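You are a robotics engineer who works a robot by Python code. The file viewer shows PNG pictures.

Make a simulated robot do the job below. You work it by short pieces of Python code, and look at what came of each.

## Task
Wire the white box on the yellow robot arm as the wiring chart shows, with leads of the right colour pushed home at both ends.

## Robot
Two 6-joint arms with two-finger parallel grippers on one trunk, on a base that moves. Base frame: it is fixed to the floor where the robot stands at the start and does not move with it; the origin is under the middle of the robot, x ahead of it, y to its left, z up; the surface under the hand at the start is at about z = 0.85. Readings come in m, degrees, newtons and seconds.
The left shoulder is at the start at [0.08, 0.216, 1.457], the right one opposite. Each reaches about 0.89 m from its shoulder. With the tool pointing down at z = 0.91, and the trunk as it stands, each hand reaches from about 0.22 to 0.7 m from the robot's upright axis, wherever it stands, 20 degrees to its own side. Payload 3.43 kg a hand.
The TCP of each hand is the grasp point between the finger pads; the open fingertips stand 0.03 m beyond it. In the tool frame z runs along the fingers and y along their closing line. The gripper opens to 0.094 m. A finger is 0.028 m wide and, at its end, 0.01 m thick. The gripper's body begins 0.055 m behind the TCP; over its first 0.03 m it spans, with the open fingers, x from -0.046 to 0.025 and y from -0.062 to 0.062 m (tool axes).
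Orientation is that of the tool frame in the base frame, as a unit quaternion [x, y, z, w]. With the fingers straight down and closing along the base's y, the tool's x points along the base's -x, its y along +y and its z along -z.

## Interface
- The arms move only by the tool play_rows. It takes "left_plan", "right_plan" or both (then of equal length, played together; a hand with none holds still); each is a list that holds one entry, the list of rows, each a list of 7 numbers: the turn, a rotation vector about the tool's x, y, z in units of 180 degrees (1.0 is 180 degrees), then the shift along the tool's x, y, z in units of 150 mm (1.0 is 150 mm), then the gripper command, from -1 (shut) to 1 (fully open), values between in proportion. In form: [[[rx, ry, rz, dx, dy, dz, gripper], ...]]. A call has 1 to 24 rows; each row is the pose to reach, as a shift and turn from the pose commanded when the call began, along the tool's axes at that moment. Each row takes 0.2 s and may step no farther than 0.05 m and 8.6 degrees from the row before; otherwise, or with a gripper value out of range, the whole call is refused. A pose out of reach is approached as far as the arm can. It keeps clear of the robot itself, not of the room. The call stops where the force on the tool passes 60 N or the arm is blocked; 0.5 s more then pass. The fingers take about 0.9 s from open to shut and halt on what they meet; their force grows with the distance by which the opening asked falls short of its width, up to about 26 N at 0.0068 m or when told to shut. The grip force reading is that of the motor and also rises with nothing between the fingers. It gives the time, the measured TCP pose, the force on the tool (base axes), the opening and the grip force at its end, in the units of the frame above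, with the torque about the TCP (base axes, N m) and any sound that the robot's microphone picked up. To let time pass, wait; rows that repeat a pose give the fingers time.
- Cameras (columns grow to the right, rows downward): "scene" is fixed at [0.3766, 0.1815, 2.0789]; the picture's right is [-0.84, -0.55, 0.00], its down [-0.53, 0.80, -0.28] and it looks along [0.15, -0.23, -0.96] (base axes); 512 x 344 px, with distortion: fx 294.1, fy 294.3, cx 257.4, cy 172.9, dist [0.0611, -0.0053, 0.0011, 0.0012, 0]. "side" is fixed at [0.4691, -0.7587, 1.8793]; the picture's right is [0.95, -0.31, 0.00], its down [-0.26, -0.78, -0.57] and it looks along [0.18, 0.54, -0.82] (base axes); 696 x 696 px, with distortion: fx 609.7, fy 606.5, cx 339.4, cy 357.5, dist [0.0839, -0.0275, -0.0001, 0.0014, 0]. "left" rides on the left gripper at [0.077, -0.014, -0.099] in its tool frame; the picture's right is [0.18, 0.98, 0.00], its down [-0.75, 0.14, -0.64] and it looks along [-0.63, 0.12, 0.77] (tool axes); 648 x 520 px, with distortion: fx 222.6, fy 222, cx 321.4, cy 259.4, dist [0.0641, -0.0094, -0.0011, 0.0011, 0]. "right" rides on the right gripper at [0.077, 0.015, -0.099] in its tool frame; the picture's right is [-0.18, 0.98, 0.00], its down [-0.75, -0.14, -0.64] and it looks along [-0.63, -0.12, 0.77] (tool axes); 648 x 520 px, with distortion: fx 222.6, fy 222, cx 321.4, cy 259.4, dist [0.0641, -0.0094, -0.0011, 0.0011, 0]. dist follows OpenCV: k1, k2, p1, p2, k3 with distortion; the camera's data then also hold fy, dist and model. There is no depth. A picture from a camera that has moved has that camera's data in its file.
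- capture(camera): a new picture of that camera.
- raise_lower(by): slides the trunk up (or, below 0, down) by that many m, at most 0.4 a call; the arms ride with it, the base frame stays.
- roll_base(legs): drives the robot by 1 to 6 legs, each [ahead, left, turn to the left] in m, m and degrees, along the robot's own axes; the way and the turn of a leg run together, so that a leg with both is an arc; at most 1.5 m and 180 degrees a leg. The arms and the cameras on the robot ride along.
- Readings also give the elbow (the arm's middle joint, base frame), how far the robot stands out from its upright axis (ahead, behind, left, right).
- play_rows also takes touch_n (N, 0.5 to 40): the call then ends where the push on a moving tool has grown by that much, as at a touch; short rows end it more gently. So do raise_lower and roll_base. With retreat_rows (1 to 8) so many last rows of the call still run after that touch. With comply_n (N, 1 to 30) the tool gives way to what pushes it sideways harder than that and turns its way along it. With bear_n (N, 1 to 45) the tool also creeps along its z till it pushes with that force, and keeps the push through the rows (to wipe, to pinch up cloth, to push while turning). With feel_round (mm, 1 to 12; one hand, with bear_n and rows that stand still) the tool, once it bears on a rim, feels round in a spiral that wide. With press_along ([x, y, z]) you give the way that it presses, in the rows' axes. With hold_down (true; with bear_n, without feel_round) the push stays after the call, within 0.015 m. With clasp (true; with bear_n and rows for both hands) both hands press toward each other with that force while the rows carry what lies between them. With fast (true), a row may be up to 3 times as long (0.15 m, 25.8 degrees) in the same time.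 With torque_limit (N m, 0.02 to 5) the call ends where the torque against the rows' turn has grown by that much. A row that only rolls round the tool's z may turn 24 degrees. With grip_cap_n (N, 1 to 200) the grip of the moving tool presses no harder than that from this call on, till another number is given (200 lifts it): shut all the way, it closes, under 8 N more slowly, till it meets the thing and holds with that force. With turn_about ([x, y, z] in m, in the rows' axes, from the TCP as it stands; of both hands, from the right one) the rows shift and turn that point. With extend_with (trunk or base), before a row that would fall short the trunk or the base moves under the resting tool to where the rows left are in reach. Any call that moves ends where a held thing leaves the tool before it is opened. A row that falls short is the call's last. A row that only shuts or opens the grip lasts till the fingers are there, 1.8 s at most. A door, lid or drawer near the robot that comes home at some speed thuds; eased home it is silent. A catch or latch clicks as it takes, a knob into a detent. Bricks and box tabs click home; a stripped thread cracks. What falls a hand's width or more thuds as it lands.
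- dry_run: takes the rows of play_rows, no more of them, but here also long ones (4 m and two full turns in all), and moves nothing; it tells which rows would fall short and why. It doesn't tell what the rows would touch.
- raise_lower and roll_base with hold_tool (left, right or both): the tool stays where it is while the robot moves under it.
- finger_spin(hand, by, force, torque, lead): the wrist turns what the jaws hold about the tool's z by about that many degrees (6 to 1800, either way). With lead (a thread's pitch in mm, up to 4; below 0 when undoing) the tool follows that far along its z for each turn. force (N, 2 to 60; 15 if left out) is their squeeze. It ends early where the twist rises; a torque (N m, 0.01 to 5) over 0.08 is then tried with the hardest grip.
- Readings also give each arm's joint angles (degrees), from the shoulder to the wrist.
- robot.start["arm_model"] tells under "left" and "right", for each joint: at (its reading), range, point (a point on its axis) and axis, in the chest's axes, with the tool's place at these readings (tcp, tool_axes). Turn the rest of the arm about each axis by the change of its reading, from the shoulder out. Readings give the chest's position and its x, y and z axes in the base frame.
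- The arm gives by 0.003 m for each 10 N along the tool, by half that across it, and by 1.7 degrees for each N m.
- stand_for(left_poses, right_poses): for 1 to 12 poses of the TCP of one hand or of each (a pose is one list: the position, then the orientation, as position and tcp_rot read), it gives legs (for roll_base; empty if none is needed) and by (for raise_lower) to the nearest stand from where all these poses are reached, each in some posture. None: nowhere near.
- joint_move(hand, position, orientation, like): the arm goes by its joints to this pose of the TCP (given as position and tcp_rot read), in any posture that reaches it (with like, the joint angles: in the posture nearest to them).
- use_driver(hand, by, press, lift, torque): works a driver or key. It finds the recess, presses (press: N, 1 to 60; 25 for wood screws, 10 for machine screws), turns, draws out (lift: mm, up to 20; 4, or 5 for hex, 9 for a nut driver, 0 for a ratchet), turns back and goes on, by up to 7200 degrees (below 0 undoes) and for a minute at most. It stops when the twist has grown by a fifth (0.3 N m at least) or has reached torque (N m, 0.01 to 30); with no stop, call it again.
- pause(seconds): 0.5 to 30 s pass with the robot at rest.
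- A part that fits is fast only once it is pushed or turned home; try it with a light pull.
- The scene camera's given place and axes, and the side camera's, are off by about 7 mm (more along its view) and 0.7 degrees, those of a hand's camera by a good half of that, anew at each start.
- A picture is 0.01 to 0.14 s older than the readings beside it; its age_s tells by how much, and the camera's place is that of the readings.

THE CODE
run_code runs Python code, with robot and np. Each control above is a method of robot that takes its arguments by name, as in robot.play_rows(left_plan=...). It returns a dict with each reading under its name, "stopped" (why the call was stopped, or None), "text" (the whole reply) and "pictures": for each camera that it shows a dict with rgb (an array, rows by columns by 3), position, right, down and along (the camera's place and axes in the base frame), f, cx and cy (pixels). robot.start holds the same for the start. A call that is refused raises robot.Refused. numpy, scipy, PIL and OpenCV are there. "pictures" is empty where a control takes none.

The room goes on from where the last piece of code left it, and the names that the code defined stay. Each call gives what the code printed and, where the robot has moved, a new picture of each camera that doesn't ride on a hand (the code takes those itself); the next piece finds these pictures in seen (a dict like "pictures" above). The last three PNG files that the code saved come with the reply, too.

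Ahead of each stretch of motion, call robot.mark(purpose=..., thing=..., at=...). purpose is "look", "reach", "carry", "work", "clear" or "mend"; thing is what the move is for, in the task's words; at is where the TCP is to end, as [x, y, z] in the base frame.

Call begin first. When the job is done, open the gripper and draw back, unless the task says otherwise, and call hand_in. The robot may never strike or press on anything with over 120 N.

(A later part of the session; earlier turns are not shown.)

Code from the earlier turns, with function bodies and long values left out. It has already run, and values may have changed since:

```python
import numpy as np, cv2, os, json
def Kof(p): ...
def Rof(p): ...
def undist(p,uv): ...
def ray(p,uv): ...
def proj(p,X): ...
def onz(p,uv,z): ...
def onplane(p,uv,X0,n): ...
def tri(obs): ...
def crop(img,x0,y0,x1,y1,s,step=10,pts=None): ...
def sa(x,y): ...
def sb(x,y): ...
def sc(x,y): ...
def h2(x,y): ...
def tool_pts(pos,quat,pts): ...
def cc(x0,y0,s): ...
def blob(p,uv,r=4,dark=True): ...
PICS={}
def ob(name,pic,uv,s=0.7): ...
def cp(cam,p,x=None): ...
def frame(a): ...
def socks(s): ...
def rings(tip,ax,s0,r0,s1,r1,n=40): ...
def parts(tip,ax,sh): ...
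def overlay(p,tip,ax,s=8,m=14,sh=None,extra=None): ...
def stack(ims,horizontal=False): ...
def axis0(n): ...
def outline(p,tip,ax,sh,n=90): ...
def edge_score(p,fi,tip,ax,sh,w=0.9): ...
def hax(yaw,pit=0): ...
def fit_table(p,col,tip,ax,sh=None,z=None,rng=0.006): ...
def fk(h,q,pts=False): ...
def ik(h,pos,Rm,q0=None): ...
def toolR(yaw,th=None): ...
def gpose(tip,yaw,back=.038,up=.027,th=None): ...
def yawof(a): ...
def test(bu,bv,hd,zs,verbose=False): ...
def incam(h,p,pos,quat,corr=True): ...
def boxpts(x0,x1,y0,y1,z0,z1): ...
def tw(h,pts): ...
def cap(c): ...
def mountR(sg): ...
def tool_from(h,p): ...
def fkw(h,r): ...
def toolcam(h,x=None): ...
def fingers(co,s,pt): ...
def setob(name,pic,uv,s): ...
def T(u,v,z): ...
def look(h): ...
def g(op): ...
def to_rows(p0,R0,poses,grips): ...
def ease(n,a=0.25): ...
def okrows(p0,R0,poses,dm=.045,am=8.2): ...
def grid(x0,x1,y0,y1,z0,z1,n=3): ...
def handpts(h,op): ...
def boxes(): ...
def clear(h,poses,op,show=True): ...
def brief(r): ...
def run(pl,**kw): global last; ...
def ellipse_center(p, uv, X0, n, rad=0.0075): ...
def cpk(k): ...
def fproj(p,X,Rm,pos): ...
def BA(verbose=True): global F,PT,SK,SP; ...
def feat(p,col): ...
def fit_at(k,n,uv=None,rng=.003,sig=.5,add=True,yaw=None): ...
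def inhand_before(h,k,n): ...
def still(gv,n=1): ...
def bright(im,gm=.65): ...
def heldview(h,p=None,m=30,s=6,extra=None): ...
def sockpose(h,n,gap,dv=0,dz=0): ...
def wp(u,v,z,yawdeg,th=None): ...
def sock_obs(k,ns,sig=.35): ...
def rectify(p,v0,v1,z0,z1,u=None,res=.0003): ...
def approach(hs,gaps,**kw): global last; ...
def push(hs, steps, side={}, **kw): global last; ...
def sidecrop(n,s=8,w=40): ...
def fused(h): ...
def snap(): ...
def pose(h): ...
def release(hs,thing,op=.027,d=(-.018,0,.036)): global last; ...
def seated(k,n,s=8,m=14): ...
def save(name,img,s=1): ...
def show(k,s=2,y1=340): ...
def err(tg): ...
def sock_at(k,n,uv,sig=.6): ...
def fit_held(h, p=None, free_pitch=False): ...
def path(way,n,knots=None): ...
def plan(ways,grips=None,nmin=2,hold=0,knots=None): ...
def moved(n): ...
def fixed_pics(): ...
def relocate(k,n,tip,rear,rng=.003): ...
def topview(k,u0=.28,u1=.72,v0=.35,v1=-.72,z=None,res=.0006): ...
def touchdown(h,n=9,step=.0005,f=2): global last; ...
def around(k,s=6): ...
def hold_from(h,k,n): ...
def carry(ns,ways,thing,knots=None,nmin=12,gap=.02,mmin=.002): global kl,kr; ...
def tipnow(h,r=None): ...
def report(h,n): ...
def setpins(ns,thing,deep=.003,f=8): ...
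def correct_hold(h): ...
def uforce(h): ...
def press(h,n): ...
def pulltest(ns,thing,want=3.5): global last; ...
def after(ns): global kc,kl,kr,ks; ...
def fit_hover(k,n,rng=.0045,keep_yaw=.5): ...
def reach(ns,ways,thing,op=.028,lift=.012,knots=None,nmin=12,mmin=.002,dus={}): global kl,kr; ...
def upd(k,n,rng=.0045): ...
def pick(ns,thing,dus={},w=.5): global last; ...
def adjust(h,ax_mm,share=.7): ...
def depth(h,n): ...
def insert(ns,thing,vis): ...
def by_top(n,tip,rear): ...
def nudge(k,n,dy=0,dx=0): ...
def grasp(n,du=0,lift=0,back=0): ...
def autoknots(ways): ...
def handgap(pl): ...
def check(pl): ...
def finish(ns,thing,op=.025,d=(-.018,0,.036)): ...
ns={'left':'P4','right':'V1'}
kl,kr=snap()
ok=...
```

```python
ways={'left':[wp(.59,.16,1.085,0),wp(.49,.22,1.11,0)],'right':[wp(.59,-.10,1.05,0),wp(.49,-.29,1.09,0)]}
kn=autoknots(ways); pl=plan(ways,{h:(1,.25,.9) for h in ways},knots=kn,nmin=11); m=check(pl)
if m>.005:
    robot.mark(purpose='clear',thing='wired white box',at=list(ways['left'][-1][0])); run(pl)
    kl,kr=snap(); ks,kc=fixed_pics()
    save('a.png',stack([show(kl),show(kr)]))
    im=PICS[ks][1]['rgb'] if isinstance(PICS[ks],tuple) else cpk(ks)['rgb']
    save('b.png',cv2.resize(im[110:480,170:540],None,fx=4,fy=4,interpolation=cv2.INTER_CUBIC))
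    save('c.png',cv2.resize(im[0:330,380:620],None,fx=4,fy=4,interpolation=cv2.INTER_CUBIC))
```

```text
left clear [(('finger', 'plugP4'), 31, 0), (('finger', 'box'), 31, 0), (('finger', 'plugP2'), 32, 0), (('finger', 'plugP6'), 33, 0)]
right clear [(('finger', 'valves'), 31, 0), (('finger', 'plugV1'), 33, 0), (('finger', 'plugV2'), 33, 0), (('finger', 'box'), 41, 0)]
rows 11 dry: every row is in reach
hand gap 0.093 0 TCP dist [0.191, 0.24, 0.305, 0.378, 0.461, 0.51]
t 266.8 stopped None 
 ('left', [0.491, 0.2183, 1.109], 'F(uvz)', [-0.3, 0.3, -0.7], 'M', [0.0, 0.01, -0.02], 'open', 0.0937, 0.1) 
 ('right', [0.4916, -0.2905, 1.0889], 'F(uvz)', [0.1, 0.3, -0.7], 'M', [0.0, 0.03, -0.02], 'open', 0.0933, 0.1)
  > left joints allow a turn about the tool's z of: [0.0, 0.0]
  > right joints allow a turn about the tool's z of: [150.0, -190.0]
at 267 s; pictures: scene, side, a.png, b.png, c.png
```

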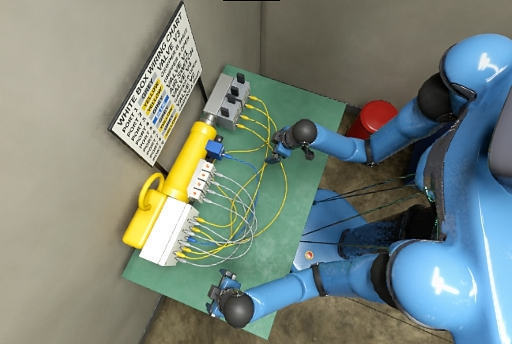

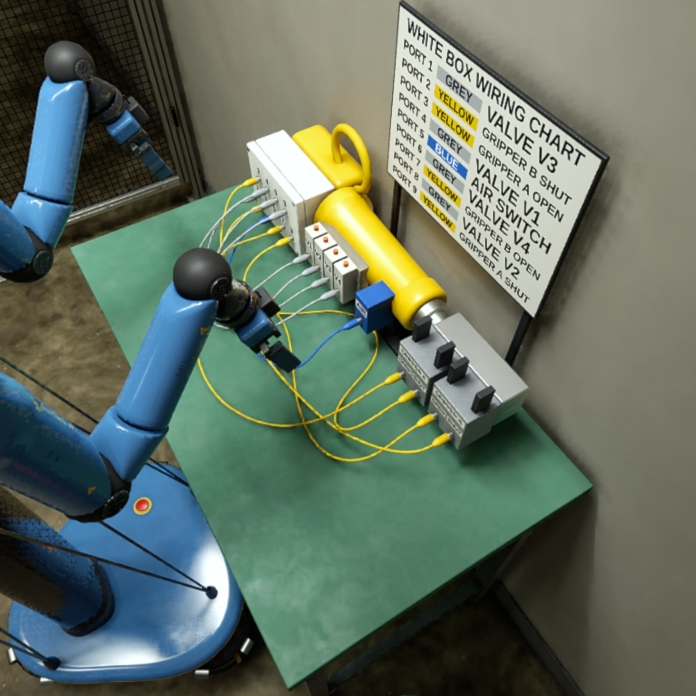

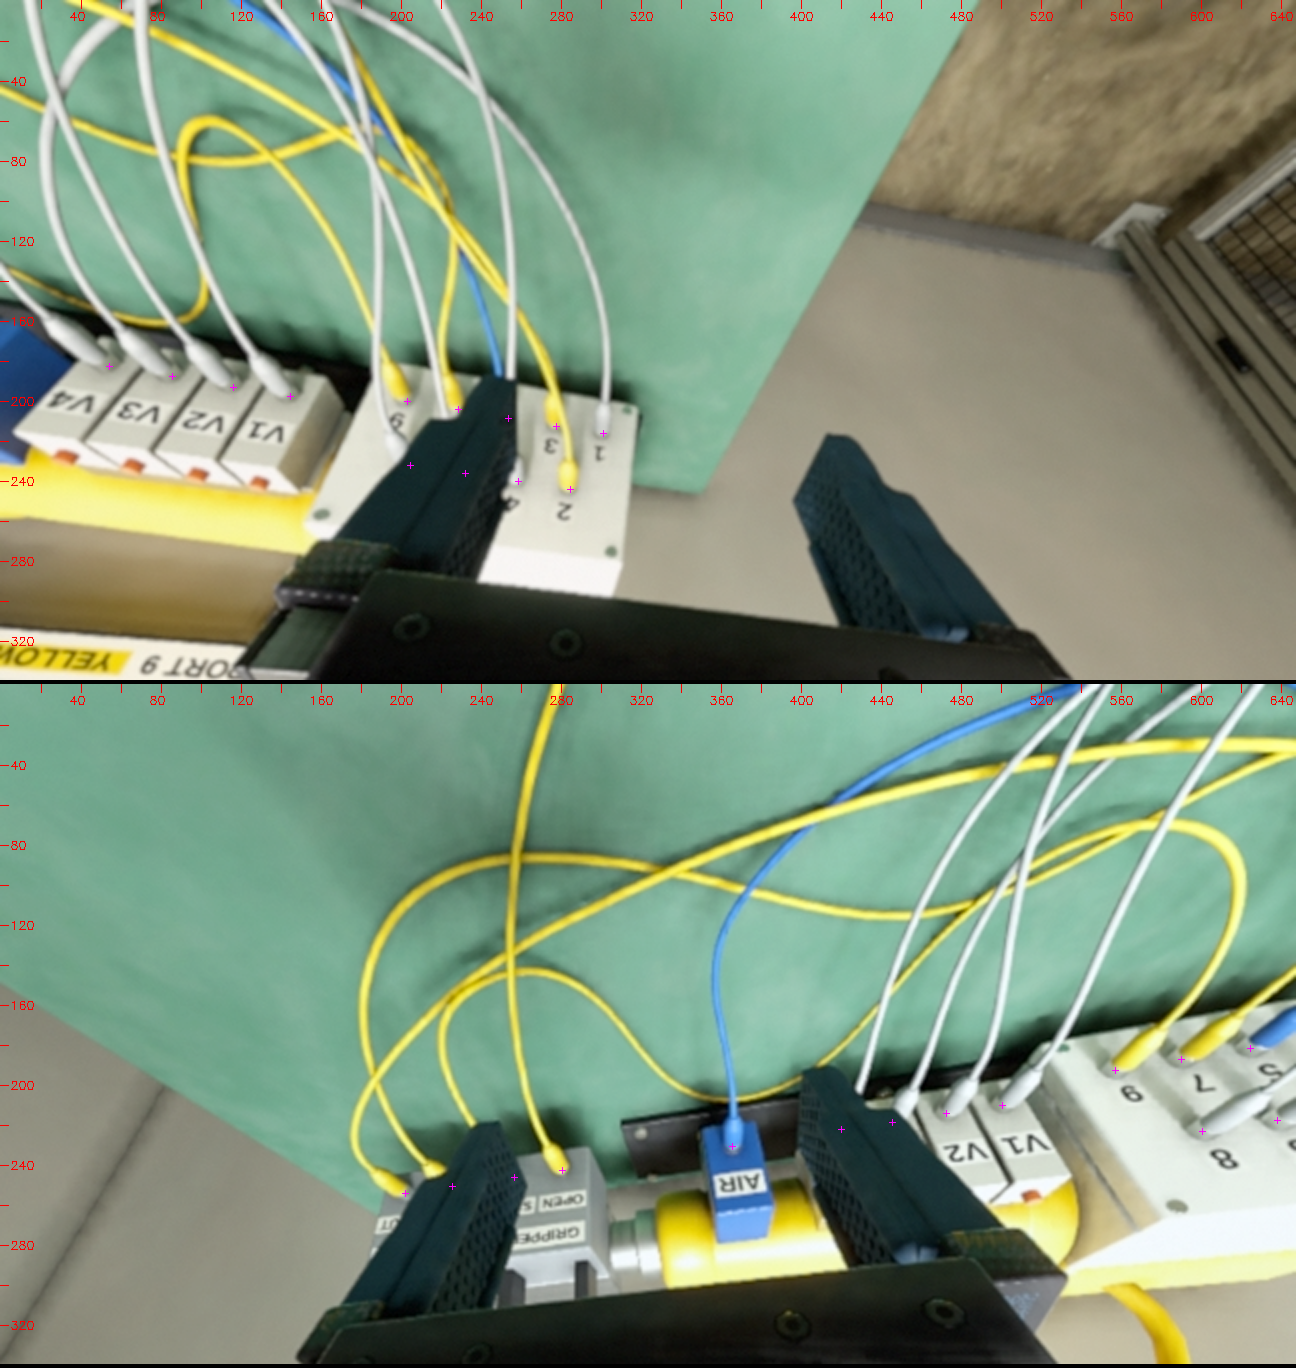

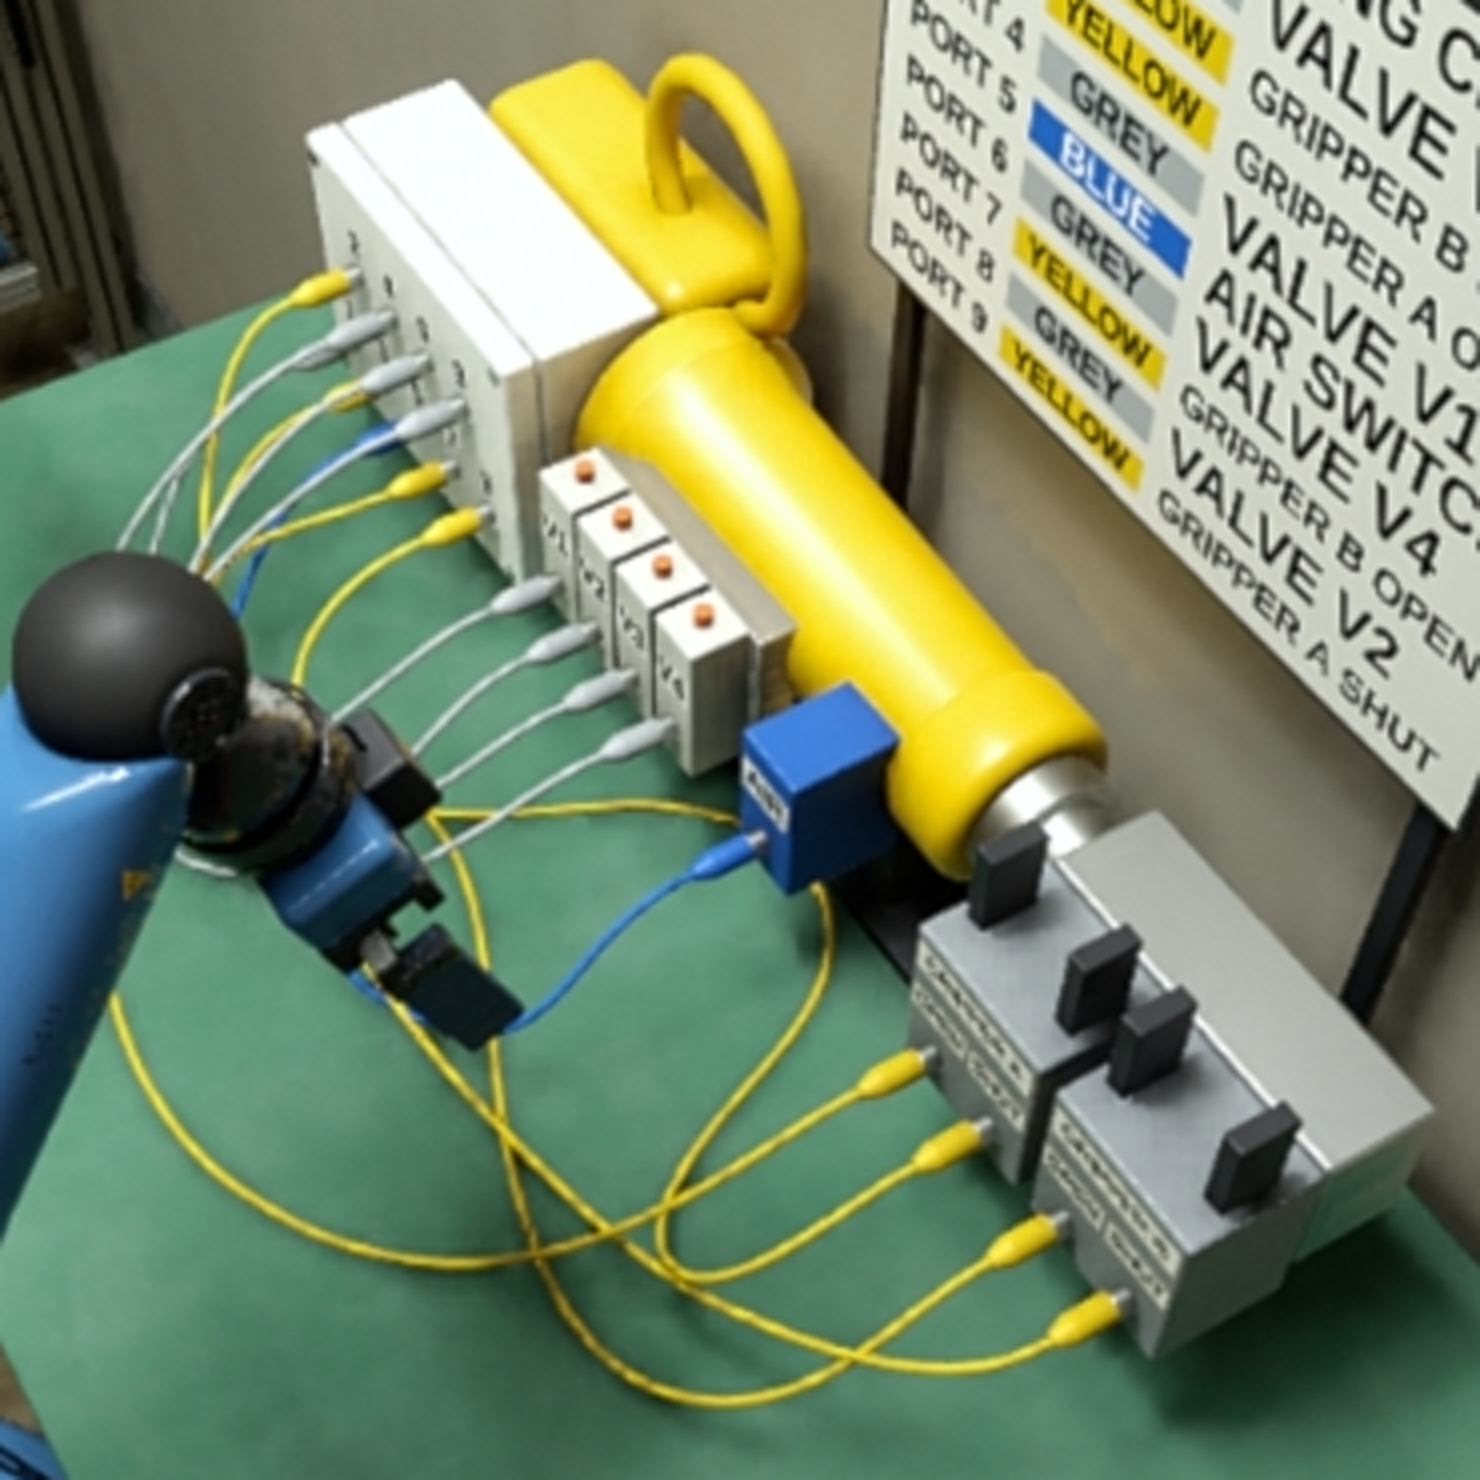

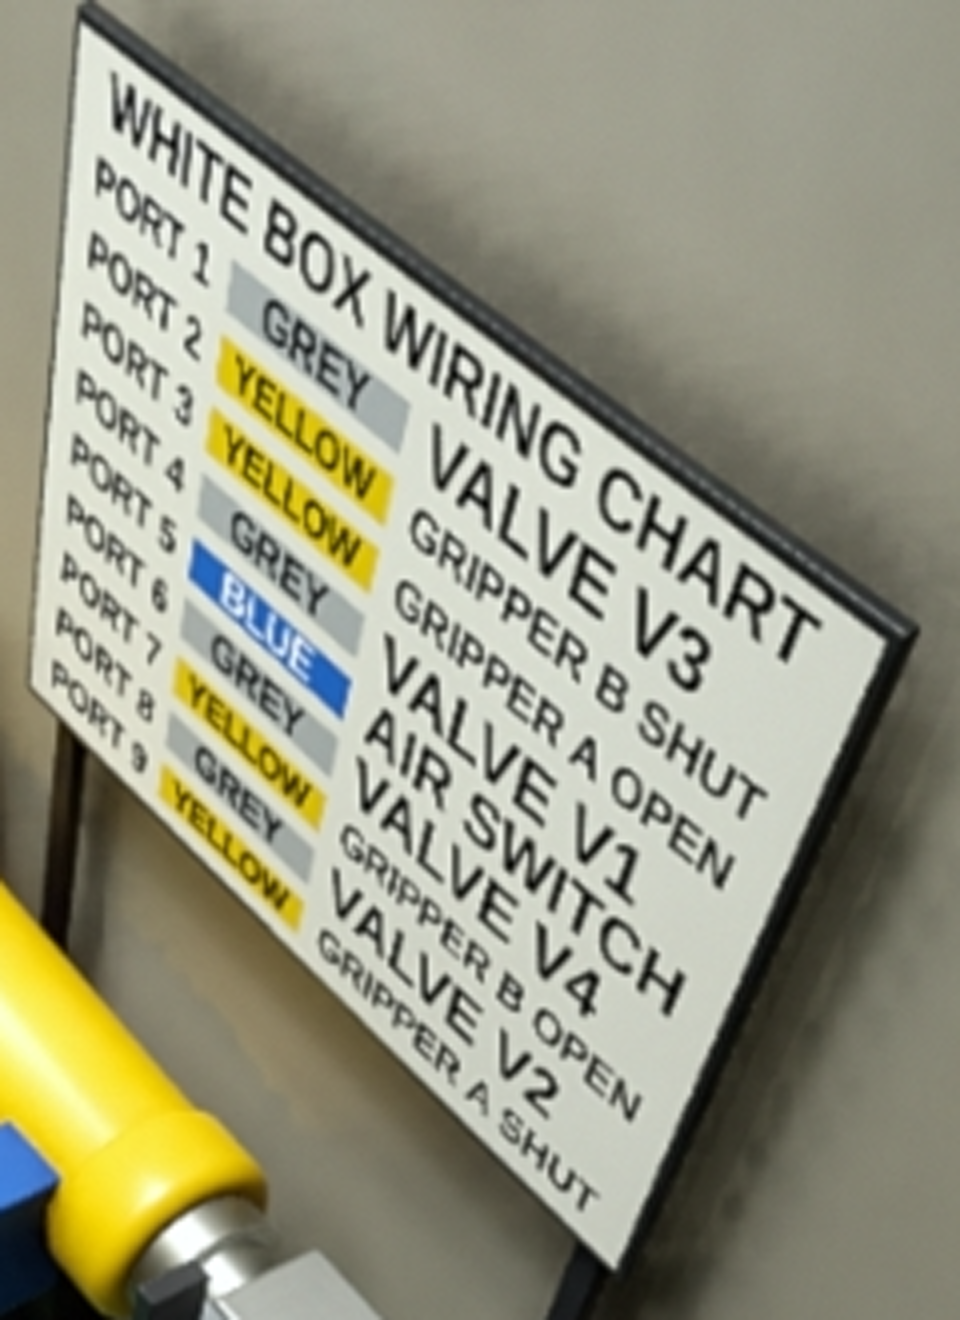

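Request:
hand_in()

```text
Handed in.
```

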